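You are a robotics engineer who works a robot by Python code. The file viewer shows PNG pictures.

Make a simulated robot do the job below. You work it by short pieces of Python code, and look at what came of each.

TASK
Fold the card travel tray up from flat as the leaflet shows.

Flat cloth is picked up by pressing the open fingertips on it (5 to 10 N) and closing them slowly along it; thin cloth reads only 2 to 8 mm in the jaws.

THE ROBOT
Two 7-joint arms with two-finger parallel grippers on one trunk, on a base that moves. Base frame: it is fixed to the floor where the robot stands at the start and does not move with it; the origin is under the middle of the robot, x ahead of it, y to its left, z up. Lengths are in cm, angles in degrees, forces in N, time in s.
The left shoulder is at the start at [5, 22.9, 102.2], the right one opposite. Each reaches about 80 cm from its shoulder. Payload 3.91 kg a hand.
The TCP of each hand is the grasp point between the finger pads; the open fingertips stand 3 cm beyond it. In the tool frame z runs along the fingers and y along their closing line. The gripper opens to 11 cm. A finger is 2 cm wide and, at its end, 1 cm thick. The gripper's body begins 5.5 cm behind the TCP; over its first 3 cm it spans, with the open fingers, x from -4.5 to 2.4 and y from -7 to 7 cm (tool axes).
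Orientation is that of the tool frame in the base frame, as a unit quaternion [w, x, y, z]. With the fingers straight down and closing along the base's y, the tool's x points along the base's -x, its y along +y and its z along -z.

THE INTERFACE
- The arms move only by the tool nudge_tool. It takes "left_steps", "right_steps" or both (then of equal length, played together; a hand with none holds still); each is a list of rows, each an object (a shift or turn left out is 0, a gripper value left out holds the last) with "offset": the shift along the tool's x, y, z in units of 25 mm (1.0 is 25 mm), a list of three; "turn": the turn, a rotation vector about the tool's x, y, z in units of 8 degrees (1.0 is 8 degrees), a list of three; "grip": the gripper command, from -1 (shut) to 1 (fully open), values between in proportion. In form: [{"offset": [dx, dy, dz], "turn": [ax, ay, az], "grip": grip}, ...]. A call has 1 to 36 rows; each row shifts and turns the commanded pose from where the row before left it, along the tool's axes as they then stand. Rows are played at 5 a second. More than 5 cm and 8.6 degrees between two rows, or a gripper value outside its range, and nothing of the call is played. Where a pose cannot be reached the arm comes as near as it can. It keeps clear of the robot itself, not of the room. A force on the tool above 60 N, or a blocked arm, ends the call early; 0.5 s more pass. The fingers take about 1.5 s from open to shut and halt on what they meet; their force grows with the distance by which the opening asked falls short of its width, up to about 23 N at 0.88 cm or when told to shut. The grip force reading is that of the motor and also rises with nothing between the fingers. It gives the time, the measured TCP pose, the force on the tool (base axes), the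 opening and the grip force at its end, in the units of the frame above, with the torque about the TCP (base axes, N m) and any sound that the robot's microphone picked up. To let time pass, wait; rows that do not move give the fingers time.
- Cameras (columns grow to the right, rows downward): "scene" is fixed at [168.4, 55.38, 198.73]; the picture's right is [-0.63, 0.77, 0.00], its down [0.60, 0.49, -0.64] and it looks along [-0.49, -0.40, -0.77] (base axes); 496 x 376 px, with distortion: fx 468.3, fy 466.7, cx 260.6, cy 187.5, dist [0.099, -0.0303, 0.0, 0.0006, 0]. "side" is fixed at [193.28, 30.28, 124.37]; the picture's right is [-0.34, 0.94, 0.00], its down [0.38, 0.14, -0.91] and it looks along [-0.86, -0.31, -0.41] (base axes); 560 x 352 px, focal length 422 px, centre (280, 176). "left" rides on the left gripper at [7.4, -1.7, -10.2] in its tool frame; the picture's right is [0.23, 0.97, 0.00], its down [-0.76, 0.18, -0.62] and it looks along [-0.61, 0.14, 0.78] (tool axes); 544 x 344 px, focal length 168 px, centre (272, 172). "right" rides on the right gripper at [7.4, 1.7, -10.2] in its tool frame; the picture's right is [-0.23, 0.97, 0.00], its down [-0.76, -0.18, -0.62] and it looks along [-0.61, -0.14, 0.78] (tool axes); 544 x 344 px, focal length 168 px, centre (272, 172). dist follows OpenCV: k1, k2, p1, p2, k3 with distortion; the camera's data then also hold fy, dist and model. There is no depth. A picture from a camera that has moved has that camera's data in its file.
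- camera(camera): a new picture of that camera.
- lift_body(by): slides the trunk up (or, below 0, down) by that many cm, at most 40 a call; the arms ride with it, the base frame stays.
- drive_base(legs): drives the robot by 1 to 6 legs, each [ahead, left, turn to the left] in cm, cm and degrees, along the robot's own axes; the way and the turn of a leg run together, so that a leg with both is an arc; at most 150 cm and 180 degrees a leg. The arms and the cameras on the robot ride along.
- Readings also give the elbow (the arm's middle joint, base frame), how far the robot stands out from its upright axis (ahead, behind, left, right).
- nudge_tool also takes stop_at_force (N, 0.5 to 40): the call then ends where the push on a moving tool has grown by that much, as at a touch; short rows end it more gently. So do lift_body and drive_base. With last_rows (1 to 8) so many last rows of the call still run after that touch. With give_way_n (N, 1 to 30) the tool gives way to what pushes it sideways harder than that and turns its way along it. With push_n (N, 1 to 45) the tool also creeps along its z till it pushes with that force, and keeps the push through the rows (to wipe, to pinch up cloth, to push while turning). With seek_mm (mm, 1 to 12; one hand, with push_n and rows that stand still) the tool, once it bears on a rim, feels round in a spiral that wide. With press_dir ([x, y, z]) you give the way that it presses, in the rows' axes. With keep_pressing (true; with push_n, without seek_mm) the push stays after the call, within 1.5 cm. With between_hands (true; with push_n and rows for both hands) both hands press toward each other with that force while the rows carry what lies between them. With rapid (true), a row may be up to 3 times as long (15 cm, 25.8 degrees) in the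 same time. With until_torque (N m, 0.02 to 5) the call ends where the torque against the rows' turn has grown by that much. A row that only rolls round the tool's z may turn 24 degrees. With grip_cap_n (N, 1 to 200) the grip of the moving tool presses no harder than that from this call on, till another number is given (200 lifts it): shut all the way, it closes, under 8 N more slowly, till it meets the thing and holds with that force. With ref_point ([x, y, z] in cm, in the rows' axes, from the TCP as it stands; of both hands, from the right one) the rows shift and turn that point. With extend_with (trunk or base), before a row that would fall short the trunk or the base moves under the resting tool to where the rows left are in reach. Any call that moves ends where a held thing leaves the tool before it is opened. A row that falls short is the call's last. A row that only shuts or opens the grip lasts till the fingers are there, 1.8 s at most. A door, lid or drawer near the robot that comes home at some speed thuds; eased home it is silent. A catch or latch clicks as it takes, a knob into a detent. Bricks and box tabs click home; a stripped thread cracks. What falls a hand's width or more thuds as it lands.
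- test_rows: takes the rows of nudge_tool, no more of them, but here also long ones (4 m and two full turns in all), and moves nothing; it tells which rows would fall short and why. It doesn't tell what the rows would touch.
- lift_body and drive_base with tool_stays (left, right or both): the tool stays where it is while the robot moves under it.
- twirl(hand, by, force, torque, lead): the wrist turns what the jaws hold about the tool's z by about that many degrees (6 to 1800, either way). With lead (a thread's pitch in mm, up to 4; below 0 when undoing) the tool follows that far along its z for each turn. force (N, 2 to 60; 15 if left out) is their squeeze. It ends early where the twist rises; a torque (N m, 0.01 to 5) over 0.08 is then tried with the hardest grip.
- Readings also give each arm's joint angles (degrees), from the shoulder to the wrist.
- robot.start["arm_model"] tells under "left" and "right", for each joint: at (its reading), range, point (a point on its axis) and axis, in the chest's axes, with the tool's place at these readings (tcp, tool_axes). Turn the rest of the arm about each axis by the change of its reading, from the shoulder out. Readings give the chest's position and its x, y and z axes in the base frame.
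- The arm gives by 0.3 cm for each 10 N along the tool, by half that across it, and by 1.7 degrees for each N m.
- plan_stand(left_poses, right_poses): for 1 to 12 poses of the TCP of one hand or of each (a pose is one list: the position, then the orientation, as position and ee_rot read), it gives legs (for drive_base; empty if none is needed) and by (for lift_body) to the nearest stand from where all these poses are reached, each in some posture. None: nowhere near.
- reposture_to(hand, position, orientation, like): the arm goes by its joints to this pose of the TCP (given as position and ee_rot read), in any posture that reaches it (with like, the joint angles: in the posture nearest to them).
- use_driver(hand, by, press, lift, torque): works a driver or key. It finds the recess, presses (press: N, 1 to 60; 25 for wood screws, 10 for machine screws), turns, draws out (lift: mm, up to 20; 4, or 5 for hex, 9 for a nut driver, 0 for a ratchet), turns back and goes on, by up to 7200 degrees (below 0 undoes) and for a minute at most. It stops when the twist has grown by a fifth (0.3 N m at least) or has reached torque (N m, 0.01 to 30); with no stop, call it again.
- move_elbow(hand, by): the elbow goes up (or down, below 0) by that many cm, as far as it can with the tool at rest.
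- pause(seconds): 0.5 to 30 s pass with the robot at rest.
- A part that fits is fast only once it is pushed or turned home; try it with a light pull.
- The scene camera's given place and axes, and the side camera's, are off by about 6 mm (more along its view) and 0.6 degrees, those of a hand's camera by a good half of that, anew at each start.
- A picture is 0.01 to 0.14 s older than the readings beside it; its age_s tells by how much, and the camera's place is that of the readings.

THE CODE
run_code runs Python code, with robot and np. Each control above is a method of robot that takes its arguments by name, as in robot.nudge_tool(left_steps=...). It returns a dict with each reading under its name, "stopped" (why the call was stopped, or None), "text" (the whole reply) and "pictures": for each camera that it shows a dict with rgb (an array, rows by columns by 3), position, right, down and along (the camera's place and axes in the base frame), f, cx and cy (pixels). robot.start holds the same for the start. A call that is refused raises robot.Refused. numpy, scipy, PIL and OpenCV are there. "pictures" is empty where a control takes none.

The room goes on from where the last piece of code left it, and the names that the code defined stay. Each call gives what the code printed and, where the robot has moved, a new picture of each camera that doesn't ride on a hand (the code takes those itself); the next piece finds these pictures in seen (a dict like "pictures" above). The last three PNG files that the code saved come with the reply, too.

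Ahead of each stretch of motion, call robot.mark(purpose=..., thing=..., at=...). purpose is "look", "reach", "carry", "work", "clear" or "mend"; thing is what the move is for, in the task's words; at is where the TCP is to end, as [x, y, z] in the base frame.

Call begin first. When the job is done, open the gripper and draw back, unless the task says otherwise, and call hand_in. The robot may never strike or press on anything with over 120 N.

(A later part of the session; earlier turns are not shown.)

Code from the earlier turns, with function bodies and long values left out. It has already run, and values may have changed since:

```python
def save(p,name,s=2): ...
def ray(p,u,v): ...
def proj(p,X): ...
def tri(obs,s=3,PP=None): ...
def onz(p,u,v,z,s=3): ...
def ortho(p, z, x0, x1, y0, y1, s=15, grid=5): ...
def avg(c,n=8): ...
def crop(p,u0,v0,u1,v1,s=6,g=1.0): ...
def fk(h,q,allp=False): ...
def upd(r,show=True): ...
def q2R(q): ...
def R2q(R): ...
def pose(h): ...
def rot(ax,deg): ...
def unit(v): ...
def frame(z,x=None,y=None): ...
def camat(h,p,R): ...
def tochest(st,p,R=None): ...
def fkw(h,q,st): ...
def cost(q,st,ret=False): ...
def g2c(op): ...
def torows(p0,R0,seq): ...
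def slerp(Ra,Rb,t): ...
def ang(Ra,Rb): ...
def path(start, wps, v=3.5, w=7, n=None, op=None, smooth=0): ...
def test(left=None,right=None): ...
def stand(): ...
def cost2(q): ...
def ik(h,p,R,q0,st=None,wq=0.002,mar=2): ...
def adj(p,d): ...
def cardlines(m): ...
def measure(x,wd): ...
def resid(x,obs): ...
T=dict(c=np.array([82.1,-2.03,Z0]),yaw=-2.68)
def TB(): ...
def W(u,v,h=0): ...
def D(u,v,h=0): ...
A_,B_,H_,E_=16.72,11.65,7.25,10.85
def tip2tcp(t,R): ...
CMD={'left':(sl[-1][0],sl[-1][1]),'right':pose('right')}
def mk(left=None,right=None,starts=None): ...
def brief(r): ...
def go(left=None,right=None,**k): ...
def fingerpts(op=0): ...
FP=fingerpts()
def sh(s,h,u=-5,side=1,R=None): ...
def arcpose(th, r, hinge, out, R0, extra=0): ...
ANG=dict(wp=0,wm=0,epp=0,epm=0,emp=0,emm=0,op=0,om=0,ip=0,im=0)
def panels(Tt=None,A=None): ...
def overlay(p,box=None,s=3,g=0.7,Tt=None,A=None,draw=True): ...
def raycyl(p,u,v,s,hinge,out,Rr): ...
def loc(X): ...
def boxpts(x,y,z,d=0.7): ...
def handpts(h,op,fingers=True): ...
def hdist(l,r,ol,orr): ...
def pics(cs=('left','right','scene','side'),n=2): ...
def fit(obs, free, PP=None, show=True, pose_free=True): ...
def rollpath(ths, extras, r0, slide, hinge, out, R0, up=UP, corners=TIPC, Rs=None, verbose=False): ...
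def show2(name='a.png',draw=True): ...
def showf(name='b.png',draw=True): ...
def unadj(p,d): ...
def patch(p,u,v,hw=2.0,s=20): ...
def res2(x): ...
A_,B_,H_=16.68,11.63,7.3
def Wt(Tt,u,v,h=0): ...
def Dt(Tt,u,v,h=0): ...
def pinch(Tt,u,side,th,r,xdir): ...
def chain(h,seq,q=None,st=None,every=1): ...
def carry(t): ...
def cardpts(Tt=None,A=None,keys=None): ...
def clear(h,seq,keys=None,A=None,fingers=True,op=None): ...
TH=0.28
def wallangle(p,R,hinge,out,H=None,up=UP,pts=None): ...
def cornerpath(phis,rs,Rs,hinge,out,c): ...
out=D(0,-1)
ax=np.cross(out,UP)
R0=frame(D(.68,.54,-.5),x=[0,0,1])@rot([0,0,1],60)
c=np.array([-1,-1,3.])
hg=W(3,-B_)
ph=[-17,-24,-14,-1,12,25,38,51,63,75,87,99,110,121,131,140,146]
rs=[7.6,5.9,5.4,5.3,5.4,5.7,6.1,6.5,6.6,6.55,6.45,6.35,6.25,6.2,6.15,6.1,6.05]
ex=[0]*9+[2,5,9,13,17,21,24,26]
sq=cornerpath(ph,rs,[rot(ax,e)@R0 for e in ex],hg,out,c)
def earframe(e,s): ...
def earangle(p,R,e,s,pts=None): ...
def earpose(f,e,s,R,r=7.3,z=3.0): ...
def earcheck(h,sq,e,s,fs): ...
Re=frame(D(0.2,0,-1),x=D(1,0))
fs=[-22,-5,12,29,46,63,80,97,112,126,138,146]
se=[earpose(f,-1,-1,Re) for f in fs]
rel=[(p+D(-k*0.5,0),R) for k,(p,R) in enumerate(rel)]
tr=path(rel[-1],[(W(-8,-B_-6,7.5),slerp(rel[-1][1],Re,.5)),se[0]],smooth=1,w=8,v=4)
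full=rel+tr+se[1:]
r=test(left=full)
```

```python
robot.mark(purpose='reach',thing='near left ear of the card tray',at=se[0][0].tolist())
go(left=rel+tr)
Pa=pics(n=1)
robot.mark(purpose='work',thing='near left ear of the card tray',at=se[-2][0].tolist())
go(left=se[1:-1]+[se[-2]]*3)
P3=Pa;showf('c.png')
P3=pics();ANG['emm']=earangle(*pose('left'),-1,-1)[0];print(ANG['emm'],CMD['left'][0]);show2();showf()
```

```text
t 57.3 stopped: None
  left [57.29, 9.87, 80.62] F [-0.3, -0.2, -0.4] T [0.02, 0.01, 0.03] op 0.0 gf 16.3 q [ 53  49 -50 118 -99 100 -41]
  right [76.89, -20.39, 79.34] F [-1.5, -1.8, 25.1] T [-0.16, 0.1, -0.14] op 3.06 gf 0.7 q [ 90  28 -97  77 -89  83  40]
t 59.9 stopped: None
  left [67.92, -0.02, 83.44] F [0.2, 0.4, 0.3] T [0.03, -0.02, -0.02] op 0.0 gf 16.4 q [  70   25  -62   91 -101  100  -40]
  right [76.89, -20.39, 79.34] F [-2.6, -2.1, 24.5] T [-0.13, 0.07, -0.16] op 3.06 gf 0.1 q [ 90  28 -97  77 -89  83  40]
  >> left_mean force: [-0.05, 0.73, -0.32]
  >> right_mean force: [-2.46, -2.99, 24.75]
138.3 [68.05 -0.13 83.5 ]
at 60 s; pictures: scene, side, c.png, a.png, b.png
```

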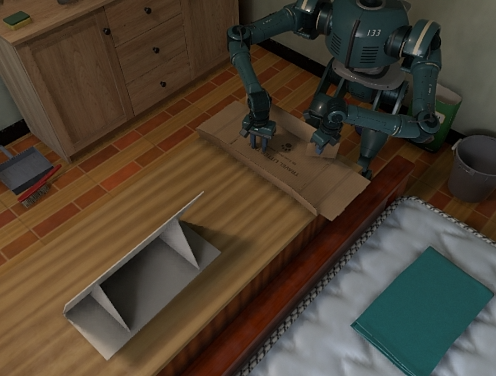

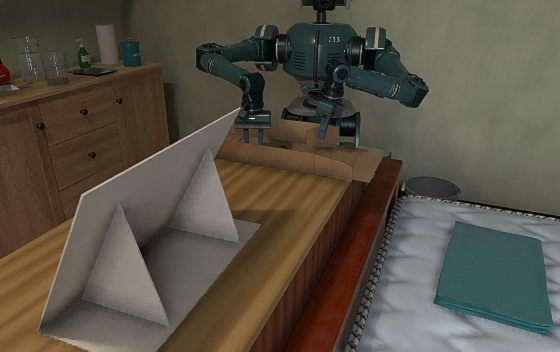

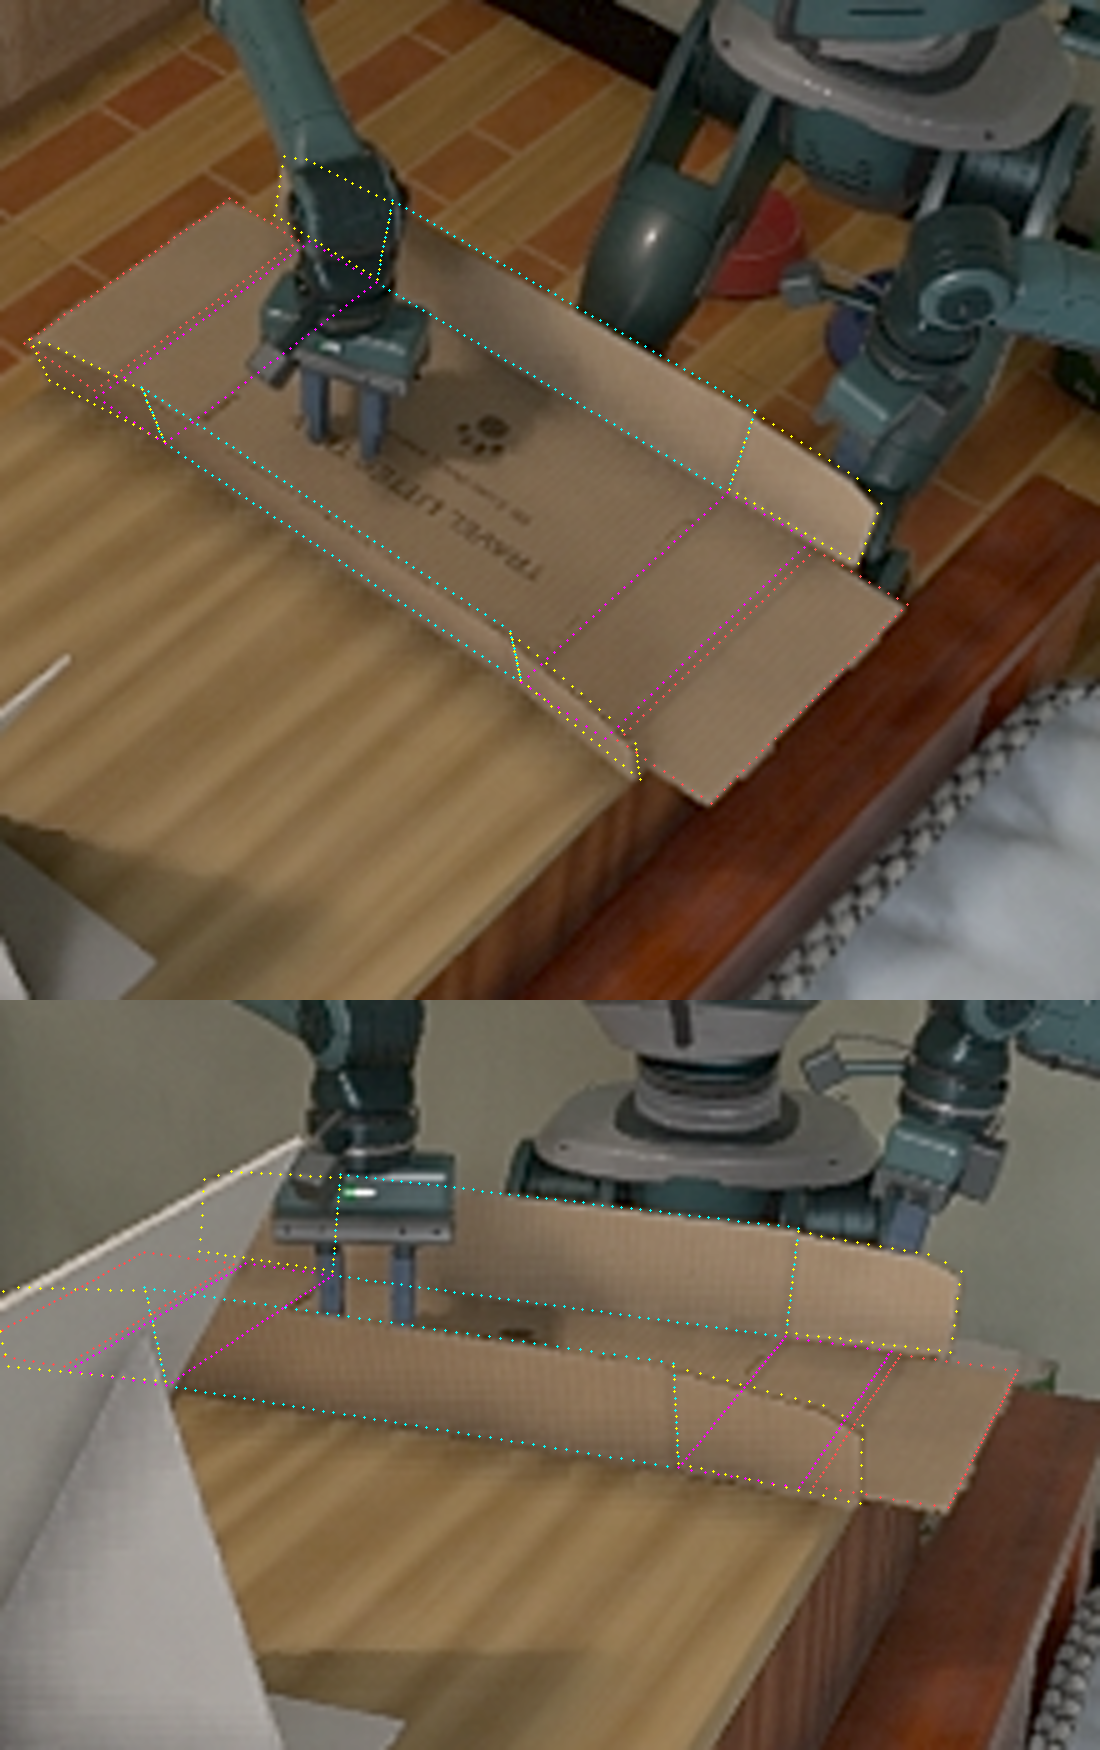

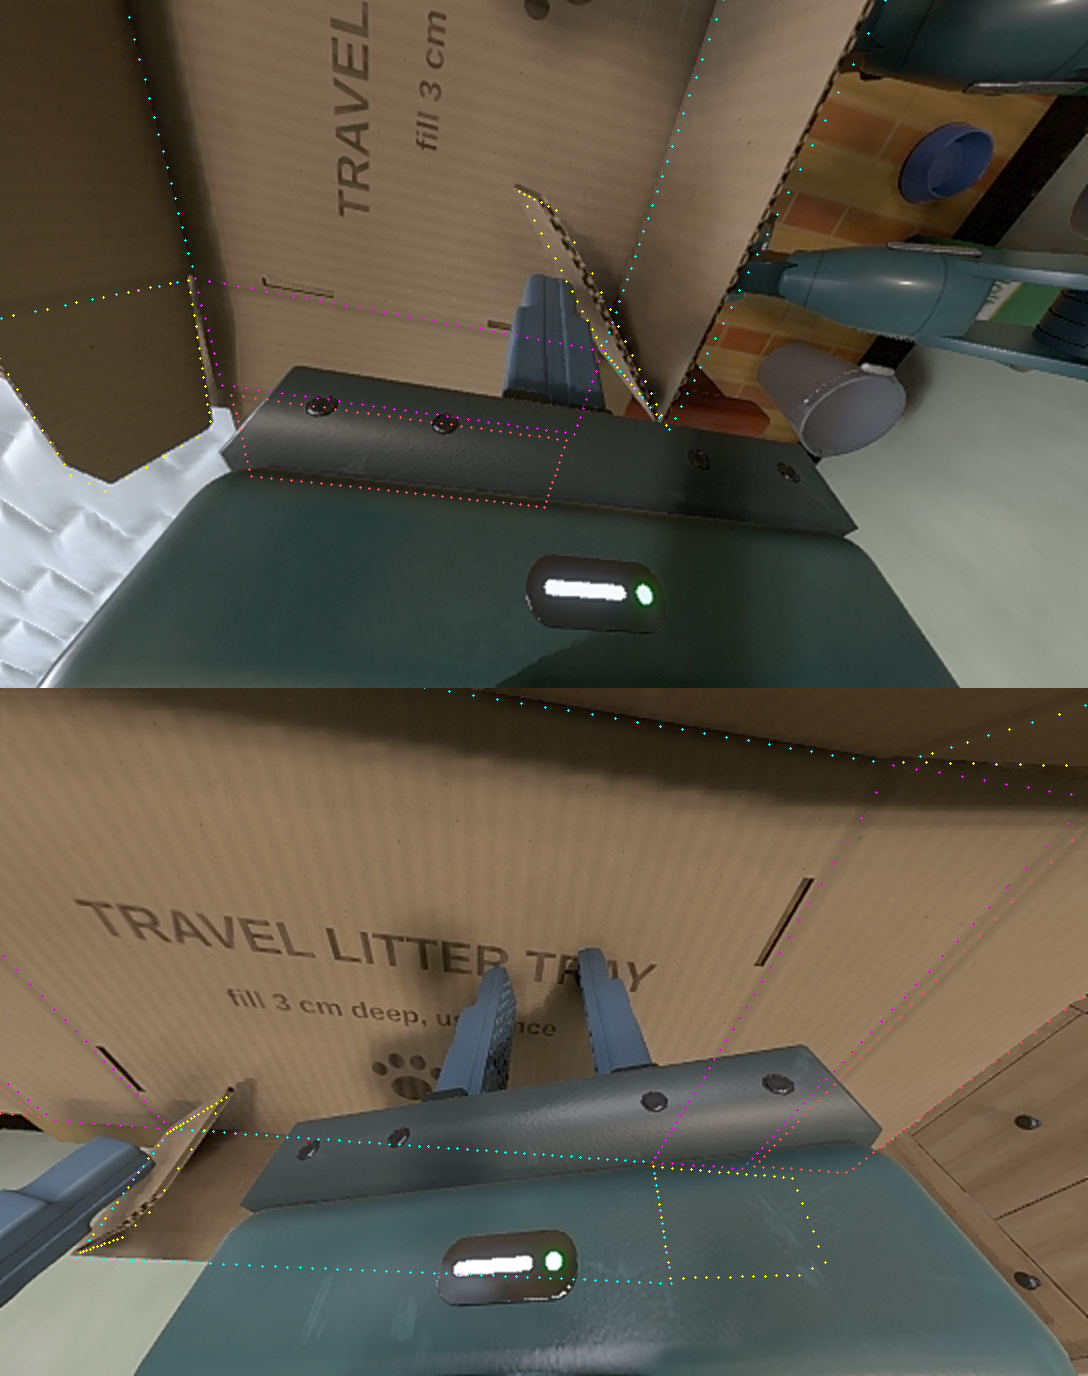

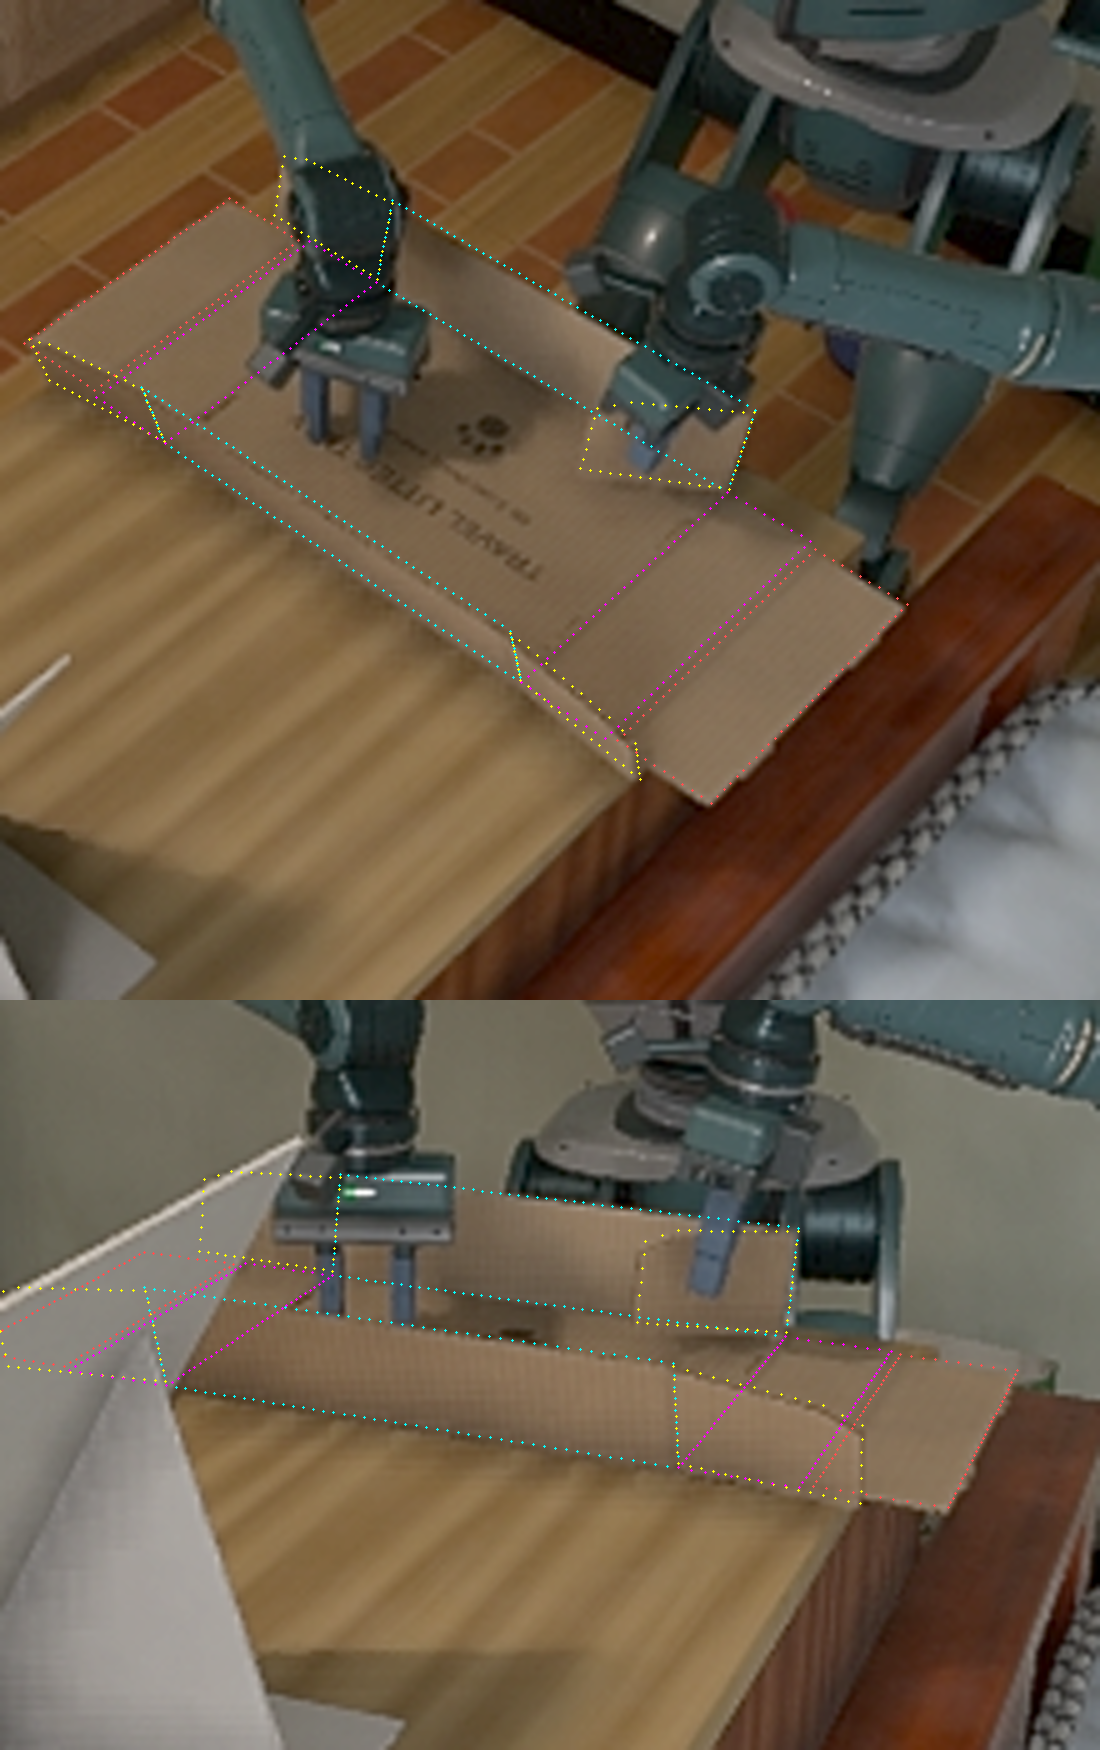

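```python
ANG['wm']=75.5
e0=[earpose(148,-1,-1,Re)]
def Rfar(f): return frame(D(0.22,np.interp(f,[-25,0,70,150],[0.56,0.52,0.22,0.25]),-1),x=D(1,0.35))
fs=[-24,-6,12,29,46,63,80,97,112,126,138,148]
sf=[earpose(f,-1,1,Rfar(f),z=3.4) for f in fs];ANG['emm']=75;earcheck('left',sf,-1,1,fs)
b=[earpose(128,-1,-1,Re,r=8),earpose(105,-1,-1,Re,r=8.5,z=4),earpose(80,-1,-1,Re,r=8.8,z=5)]
tr=path(b[-1],[(W(-A_-5,2,12.5),slerp(Re,sf[0][1],.4)),(sf[0][0]+[-1,0,6.5],sf[0][1]),sf[0]],smooth=1,w=8,v=3.5)
print(clear('left',tr));print([np.round(np.linalg.norm(e[0]-19*e[1][:,2]-np.array([23,9.5,102.2])),1) for e in sf])
print(hdist(sf[-1],pose('right'),0,3));r=test(left=e0+b+tr+sf[1:])
```

```text
contact [(-24.0, 3.8, 6.7), (-5.9, 6.0, 6.6), (12.1, 8.4, 6.4), (29.0, 7.7, 6.5), (46.0, 8.6, 6.4), (63.0, 9.2, 6.3), (80.0, 7.6, 3.4), (97.0, 8.0, 3.4), (112.0, 6.4, 4.1), (126.0, 6.7, 4.1), (138.0, 6.9, 4.1), (148.0, 7.1, 4.1)]
body [0.5, 1.6, 2.7, 3.3, 3.9, 4.1, 3.6, 3.3, 4.0, 4.8, 5.6, 6.4]
others [1.4, 3.5, 3.3, 2.7, 3.5, 4.1, 3.6, 3.3, 4.0, 4.5, 4.3, 3.9]
[0.4, 3.8, 7.0, 5.1, 2.6, 1.3, 2.7, 2.1, 0.9]
[np.float64(61.1), np.float64(60.5), np.float64(58.8), np.float64(57.1), np.float64(55.5), np.float64(54.3), np.float64(53.3), np.float64(52.6), np.float64(52.7), np.float64(53.2), np.float64(53.9), np.float64(54.7)]
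5.89
every row is in reach
at 60 s; pictures: scene, side
```

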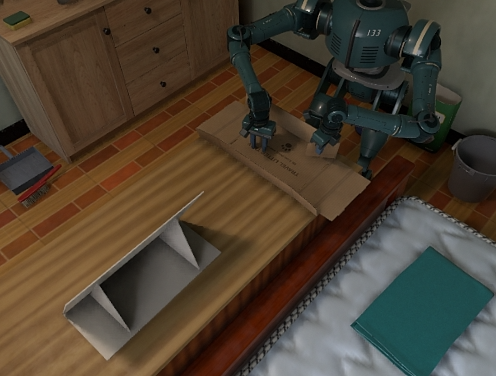

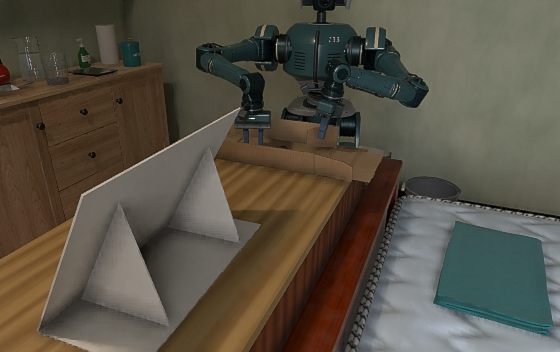

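```python
def Rfar(f): return frame(D(np.interp(f,[0,70],[0.05,0.22]),np.interp(f,[-25,0,70,150],[0.52,0.5,0.22,0.25]),-1),x=D(1,0.35))
fs=[-17,-3,13,29,46,63,80,97,112,126,138,148]
sf=[earpose(f,-1,1,Rfar(f),r=np.interp(f,[-17,40],[7.8,7.3]),z=np.interp(f,[-17,20,60],[4.9,4.6,3.6])) for f in fs];earcheck('left',sf,-1,1,fs)
tr=path(b[-1],[(W(-A_-5,2,12.8),slerp(Re,sf[0][1],.4)),(sf[0][0]+[-0.3,0,4.6],sf[0][1]),sf[0]],smooth=1,w=8,v=3)
print(clear('left',tr));print([float(np.round(np.linalg.norm(e[0]-19*e[1][:,2]-np.array([23,9.5,102.2])),1)) for e in tr+sf])
r=test(left=e0+b+tr+sf[1:])
if 'every row' in r['text'] and min(clear('left',tr)[1:])>0.6:
    robot.mark(purpose='work',thing='near left ear of the card tray',at=e0[0][0].tolist())
    go(left=e0*5)
    robot.mark(purpose='reach',thing='far left ear of the card tray',at=sf[0][0].tolist())
    go(left=b+tr)
    P3=pics();show2();showf();print(CMD['left'][0])
```

```text
contact [(-17.0, 6.4, 6.6), (-3.0, 7.1, 6.6), (13.0, 8.3, 6.5), (29.0, 7.2, 6.5), (46.0, 8.2, 6.5), (63.0, 9.0, 6.3), (80.0, 7.6, 3.6), (97.0, 8.0, 3.6), (112.0, 6.4, 4.3), (126.0, 6.7, 4.3), (138.0, 6.9, 4.3), (148.0, 7.1, 4.3)]
body [3.4, 4.3, 4.6, 4.5, 4.4, 4.3, 3.8, 3.5, 4.2, 5.0, 5.7, 6.6]
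others [3.9, 5.2, 4.0, 3.9, 4.1, 4.3, 3.8, 3.5, 4.2, 4.7, 4.5, 3.9]
[0.2, 2.6, 5.4, 7.4, 4.9, 3.0, 1.7, 2.0, 2.0, 1.0]
[48.6, 49.8, 51.2, 52.8, 54.4, 56.1, 57.8, 59.3, 60.1, 60.5, 60.5, 59.3, 57.9, 56.7, 55.5, 54.4, 53.4, 52.7, 52.7, 53.2, 53.9, 54.8]
every row is in reach
t 61.0 stopped: None
  left [67.03, -0.99, 83.38] F [-0.1, 0.8, -0.4] T [0.01, 0.03, -0.01] op 0.0 gf 16.2 q [  70   25  -63   93 -101  100  -38]
  right [76.89, -20.39, 79.34] F [-2.2, -2.6, 24.3] T [-0.14, 0.06, -0.13] op 3.06 gf 0.5 q [ 90  28 -97  77 -89  83  40]
  >> left_mean force: [-0.18, 0.55, -0.08]
  >> right_mean force: [-2.61, -2.76, 24.76]
t 64.1 stopped: None
  left [91.96, 8.01, 82.24] F [0.3, -0.8, 0.1] T [-0.01, -0.04, 0.04] op 0.0 gf 16.4 q [  82    2  -65   24 -117   65  -65]
  right [76.89, -20.38, 79.34] F [-2.5, -3.2, 24.9] T [-0.18, 0.08, -0.14] op 3.06 gf 0.4 q [ 90  28 -97  77 -89  83  40]
[92.02  8.09 82.27]
at 64 s; pictures: scene, side, a.png, b.png
```

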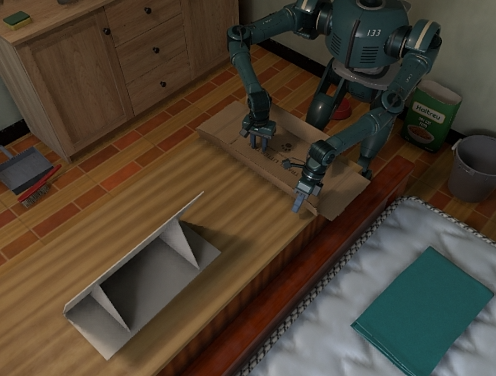

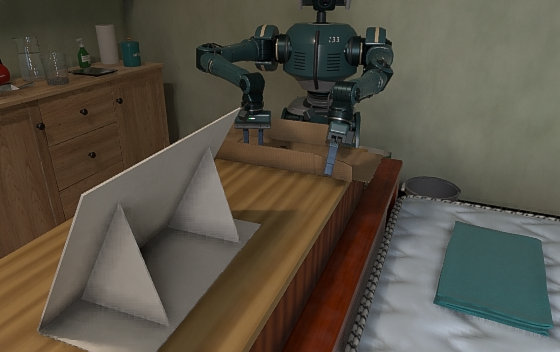

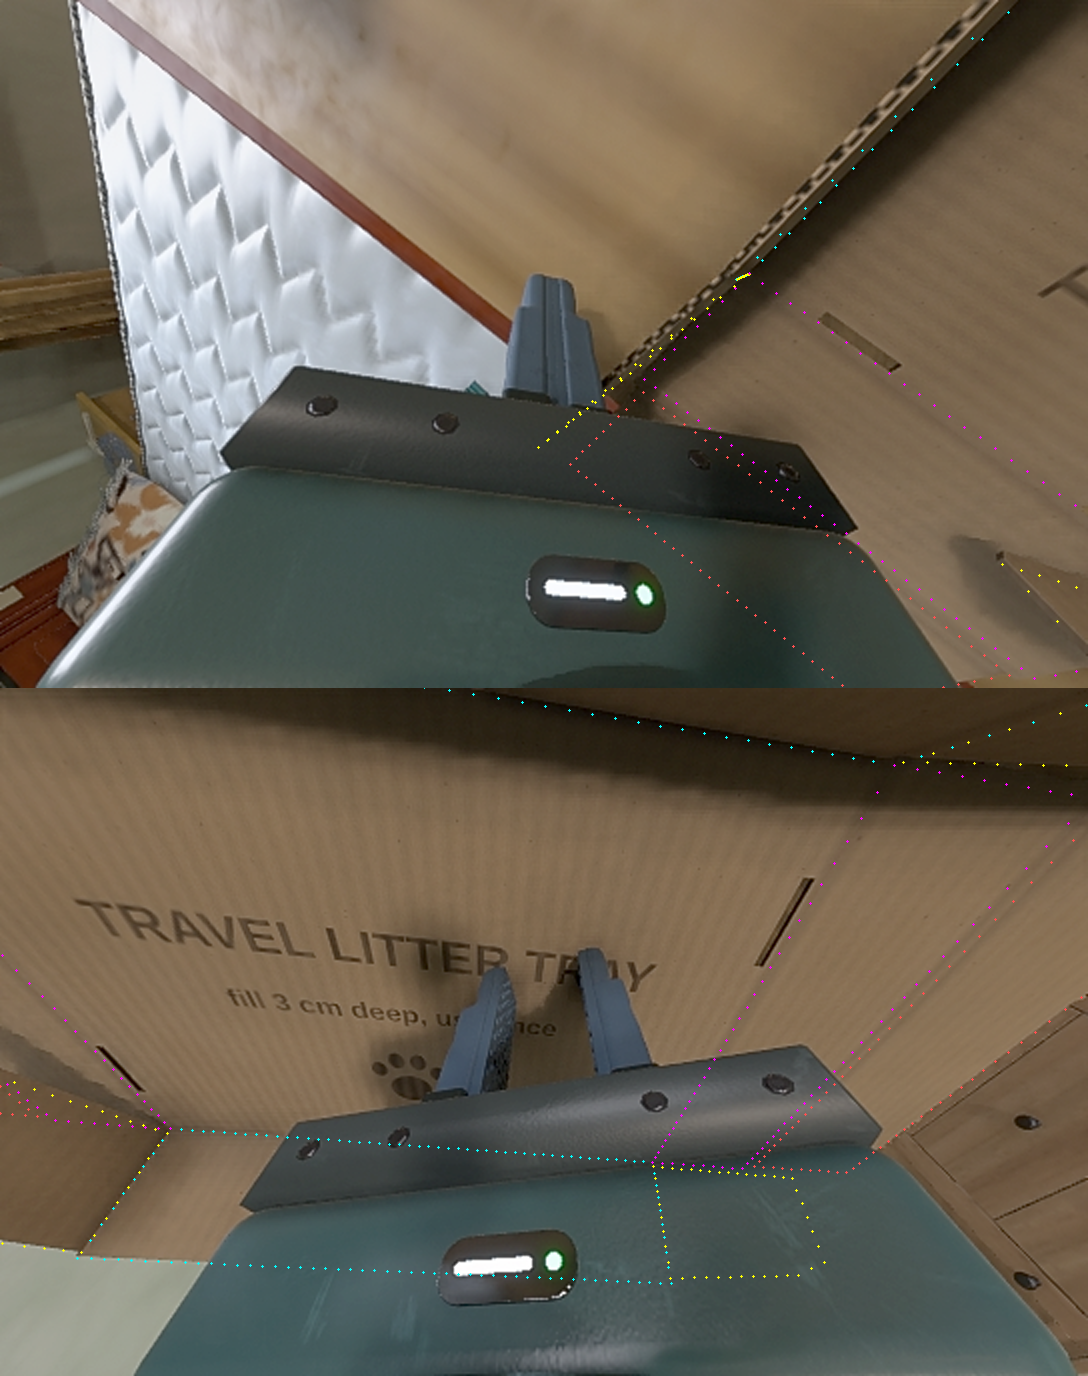

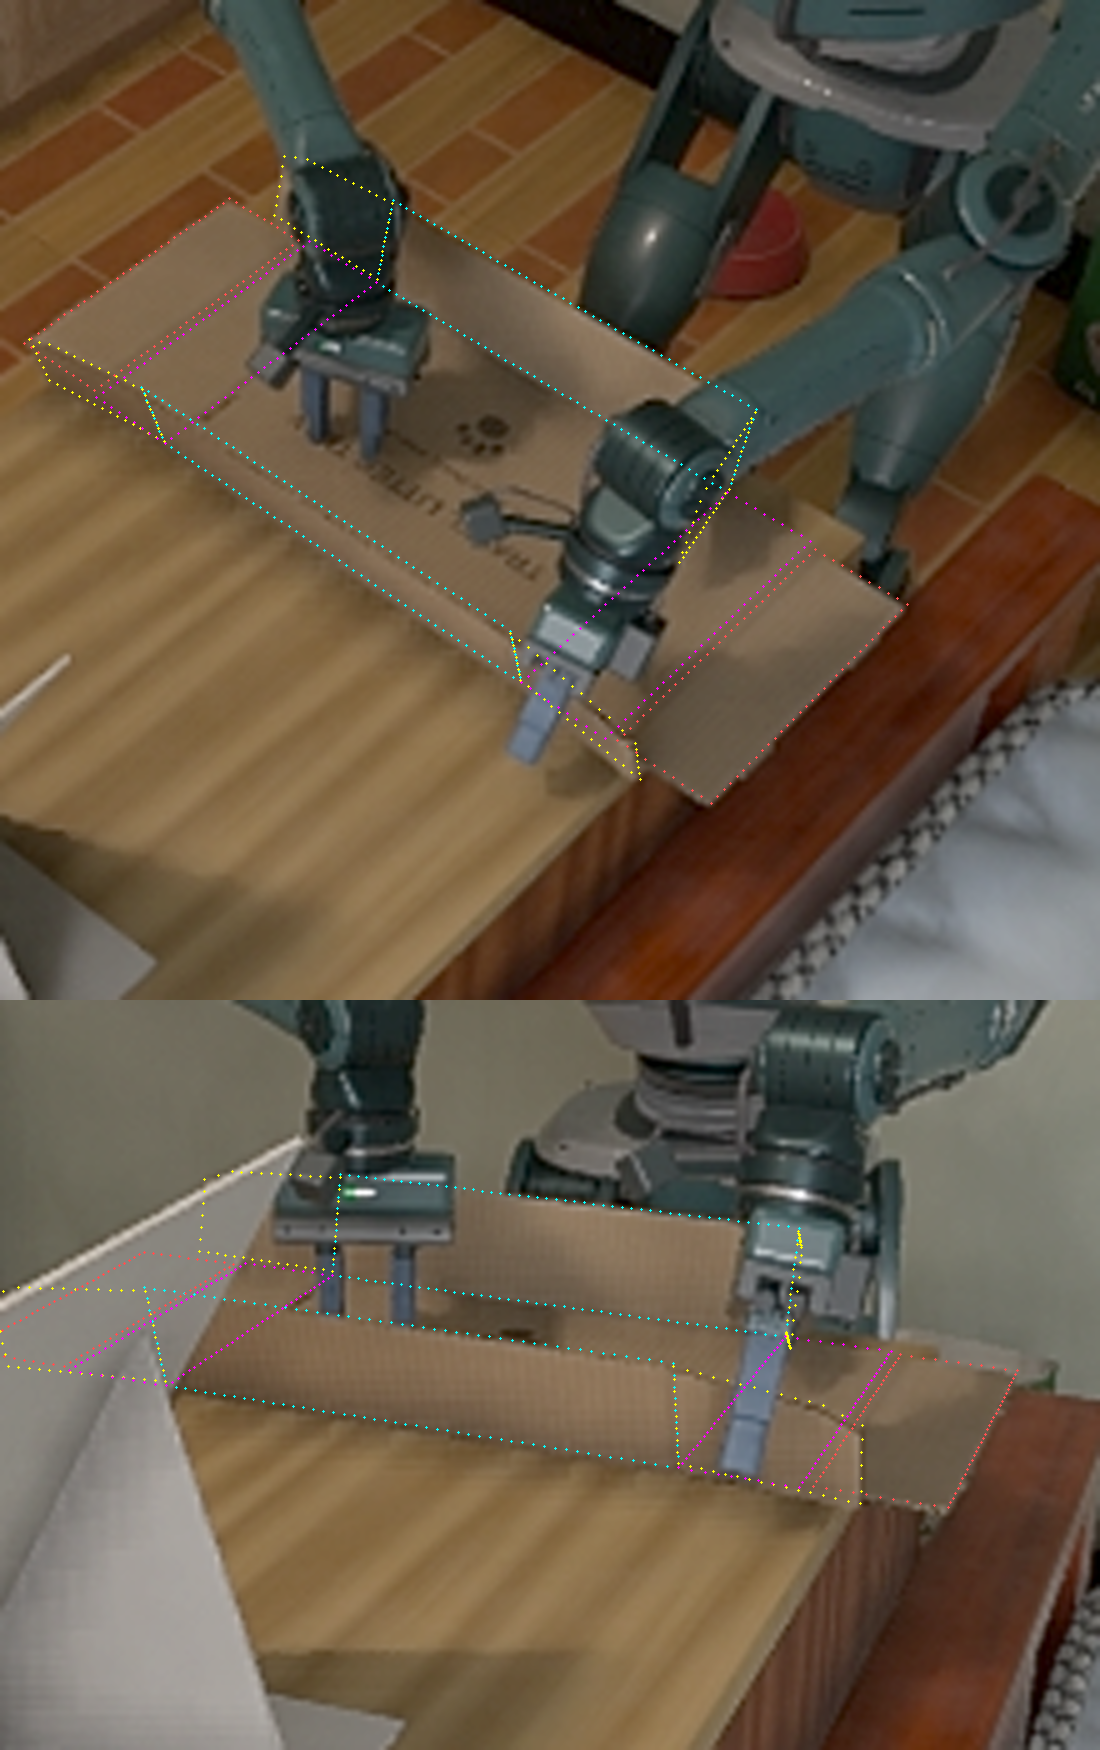

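```python
sf[-1]=earpose(151,-1,1,Rfar(150),z=3.6)
robot.mark(purpose='work',thing='far left ear of the card tray',at=sf[-1][0].tolist())
go(left=sf[1:]+[sf[-1]]*5)
ANG['emp']=76
Rf=sf[-1][1]
b=[earpose(130,-1,1,Rf,r=8,z=3.8),earpose(107,-1,1,Rf,r=8.5,z=4.6),earpose(84,-1,1,Rf,r=8.8,z=5.6)]
b.append((b[-1][0]+[-1.0,0,3.0],Rf,0))
pN=pinch(T,-6,-1,90,5.6,1);pN=(pN[0]+D(0,-0.14),pN[1])
tr=path(b[-1],[(pN[0]+D(-2,3,7.8),pN[1]),(pN[0]+D(0,-1.6,6.2),pN[1])],op=4,smooth=1,w=8,v=4)
s2=[(pN[0]+D(0,-1.5,3.8),pN[1],4),(pN[0]+D(0,-1.1,1.6),pN[1],4),(pN[0]+D(0,-0.6,0.3),pN[1],3),(pN[0],pN[1],2.4),(pN[0],pN[1],0)]
print(clear('left',b[-1:]+tr+s2));hd=[hdist(e,pose('right'),e[2],3) for e in tr+s2];print(hd)
r=test(left=b+tr+s2)
P3=pics(n=1);ANG['emp']=151;show2();ANG['emp']=76
```

```text
t 67.3 stopped: None
  left [81.94, -2.06, 83.62] F [0.7, 0.7, 0.2] T [0.03, 0.03, 0.02] op 0.0 gf 16.2 q [  76   10  -63   58 -112   85  -40]
  right [76.89, -20.38, 79.34] F [-1.9, -3.4, 24.1] T [-0.13, 0.09, -0.1] op 3.06 gf 0.4 q [ 90  28 -97  77 -89  83  40]
  >> left_mean force: [-0.04, 0.15, 0.01]
  >> right_mean force: [-2.44, -2.72, 24.8]
[2.0, 2.6, 4.6, 6.2, 4.4, 2.8, 2.7, 1.8, 1.5, 0.4, 0.0, 0.0]
[12.09, 9.46, 7.16, 5.16, 5.17, 7.04, 6.64, 5.97, 5.65, 5.31, 5.31]
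every row is in reach
at 67 s; pictures: scene, side, a.png
```

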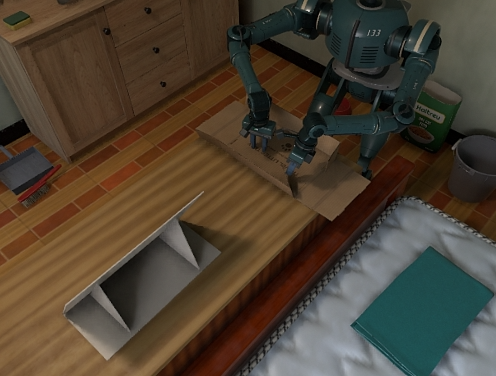

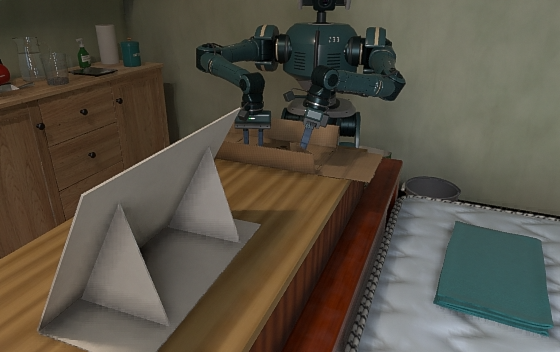

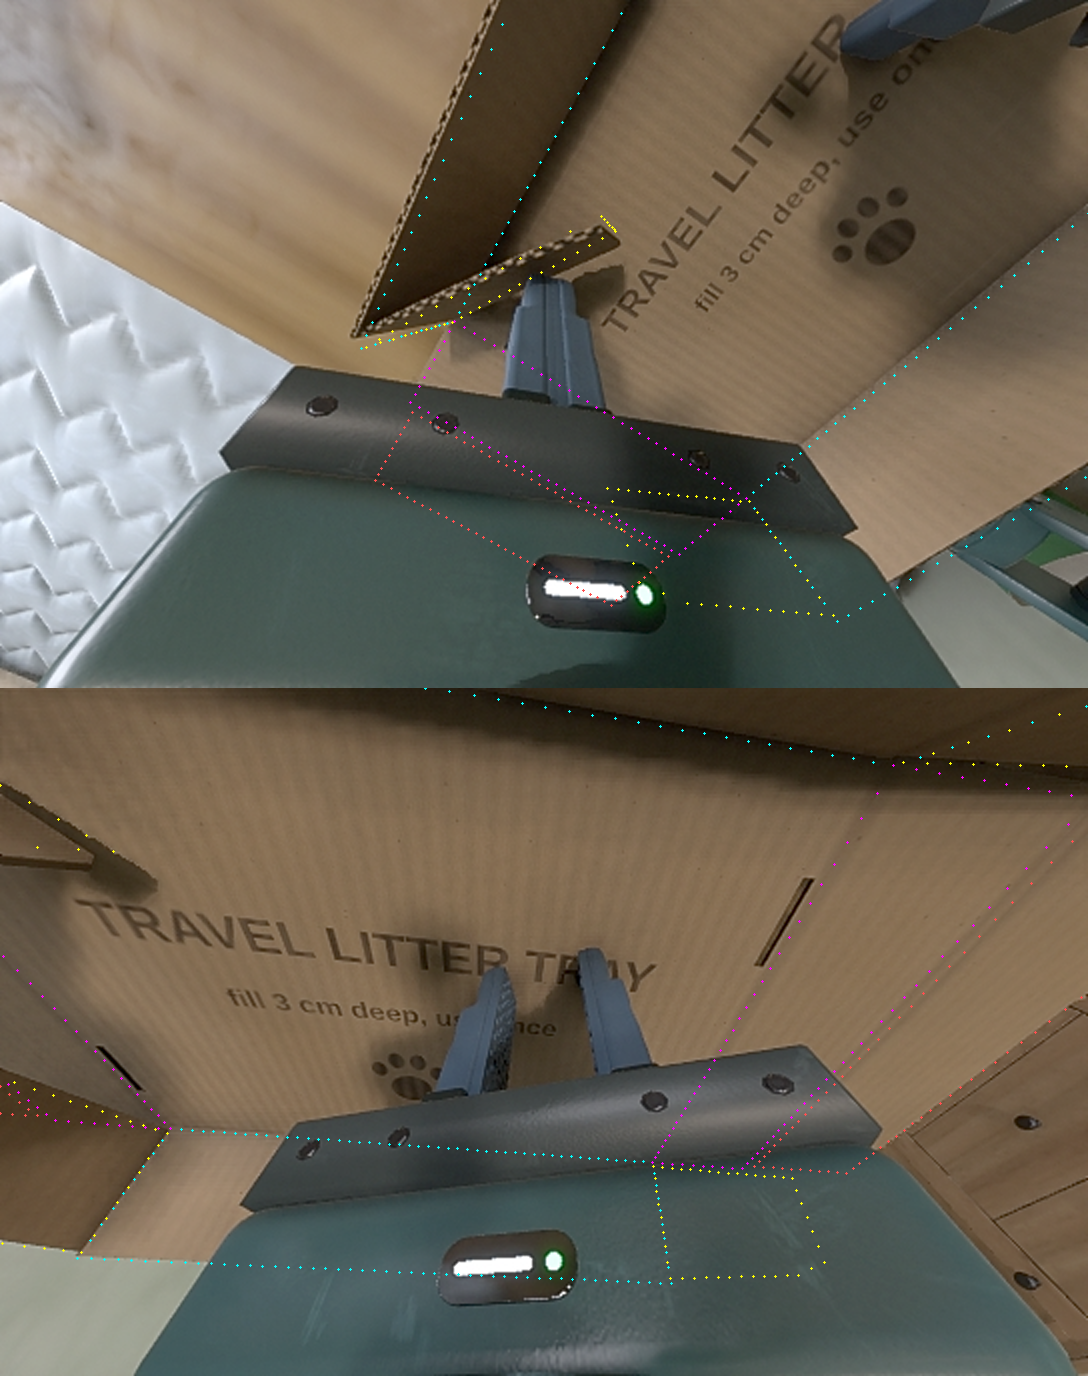

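```python
pN=pinch(T,-6,-1,89,5.6,1);pN=(pN[0]+D(0,-0.14),pN[1])
tr=path(b[-1],[(pN[0]+D(-2,3,7.8),pN[1]),(pN[0]+D(0,-1.6,6.2),pN[1])],op=4,smooth=1,w=8,v=4)
s2=[(pN[0]+D(0,-1.5,3.8),pN[1],4),(pN[0]+D(0,-1.1,1.6),pN[1],4),(pN[0]+D(0,-0.6,0.3),pN[1],3),(pN[0],pN[1],2.4),(pN[0],pN[1],0)]
robot.mark(purpose='reach',thing='near long wall of the card tray, to hold it upright',at=pN[0].tolist())
go(left=b+tr+s2)
ANG['wm']=89;ANG['wp']=74.5
P3=pics();show2();showf();print(CMD['left'][0])
```

```text
t 71.1 stopped: None
  left [62.71, -6.85, 81.77] F [6.5, -1.8, -0.5] T [0.01, -0.41, 0.01] op 0.25 gf 22.5 q [ 83  18 -84 100 -98  94 -19]
  right [76.89, -20.38, 79.34] F [-3.5, -1.9, 24.8] T [-0.15, 0.08, -0.11] op 3.06 gf 0.4 q [ 90  28 -97  77 -88  83  40]
[62.54 -6.86 81.82]
at 71 s; pictures: scene, side, a.png, b.png
```

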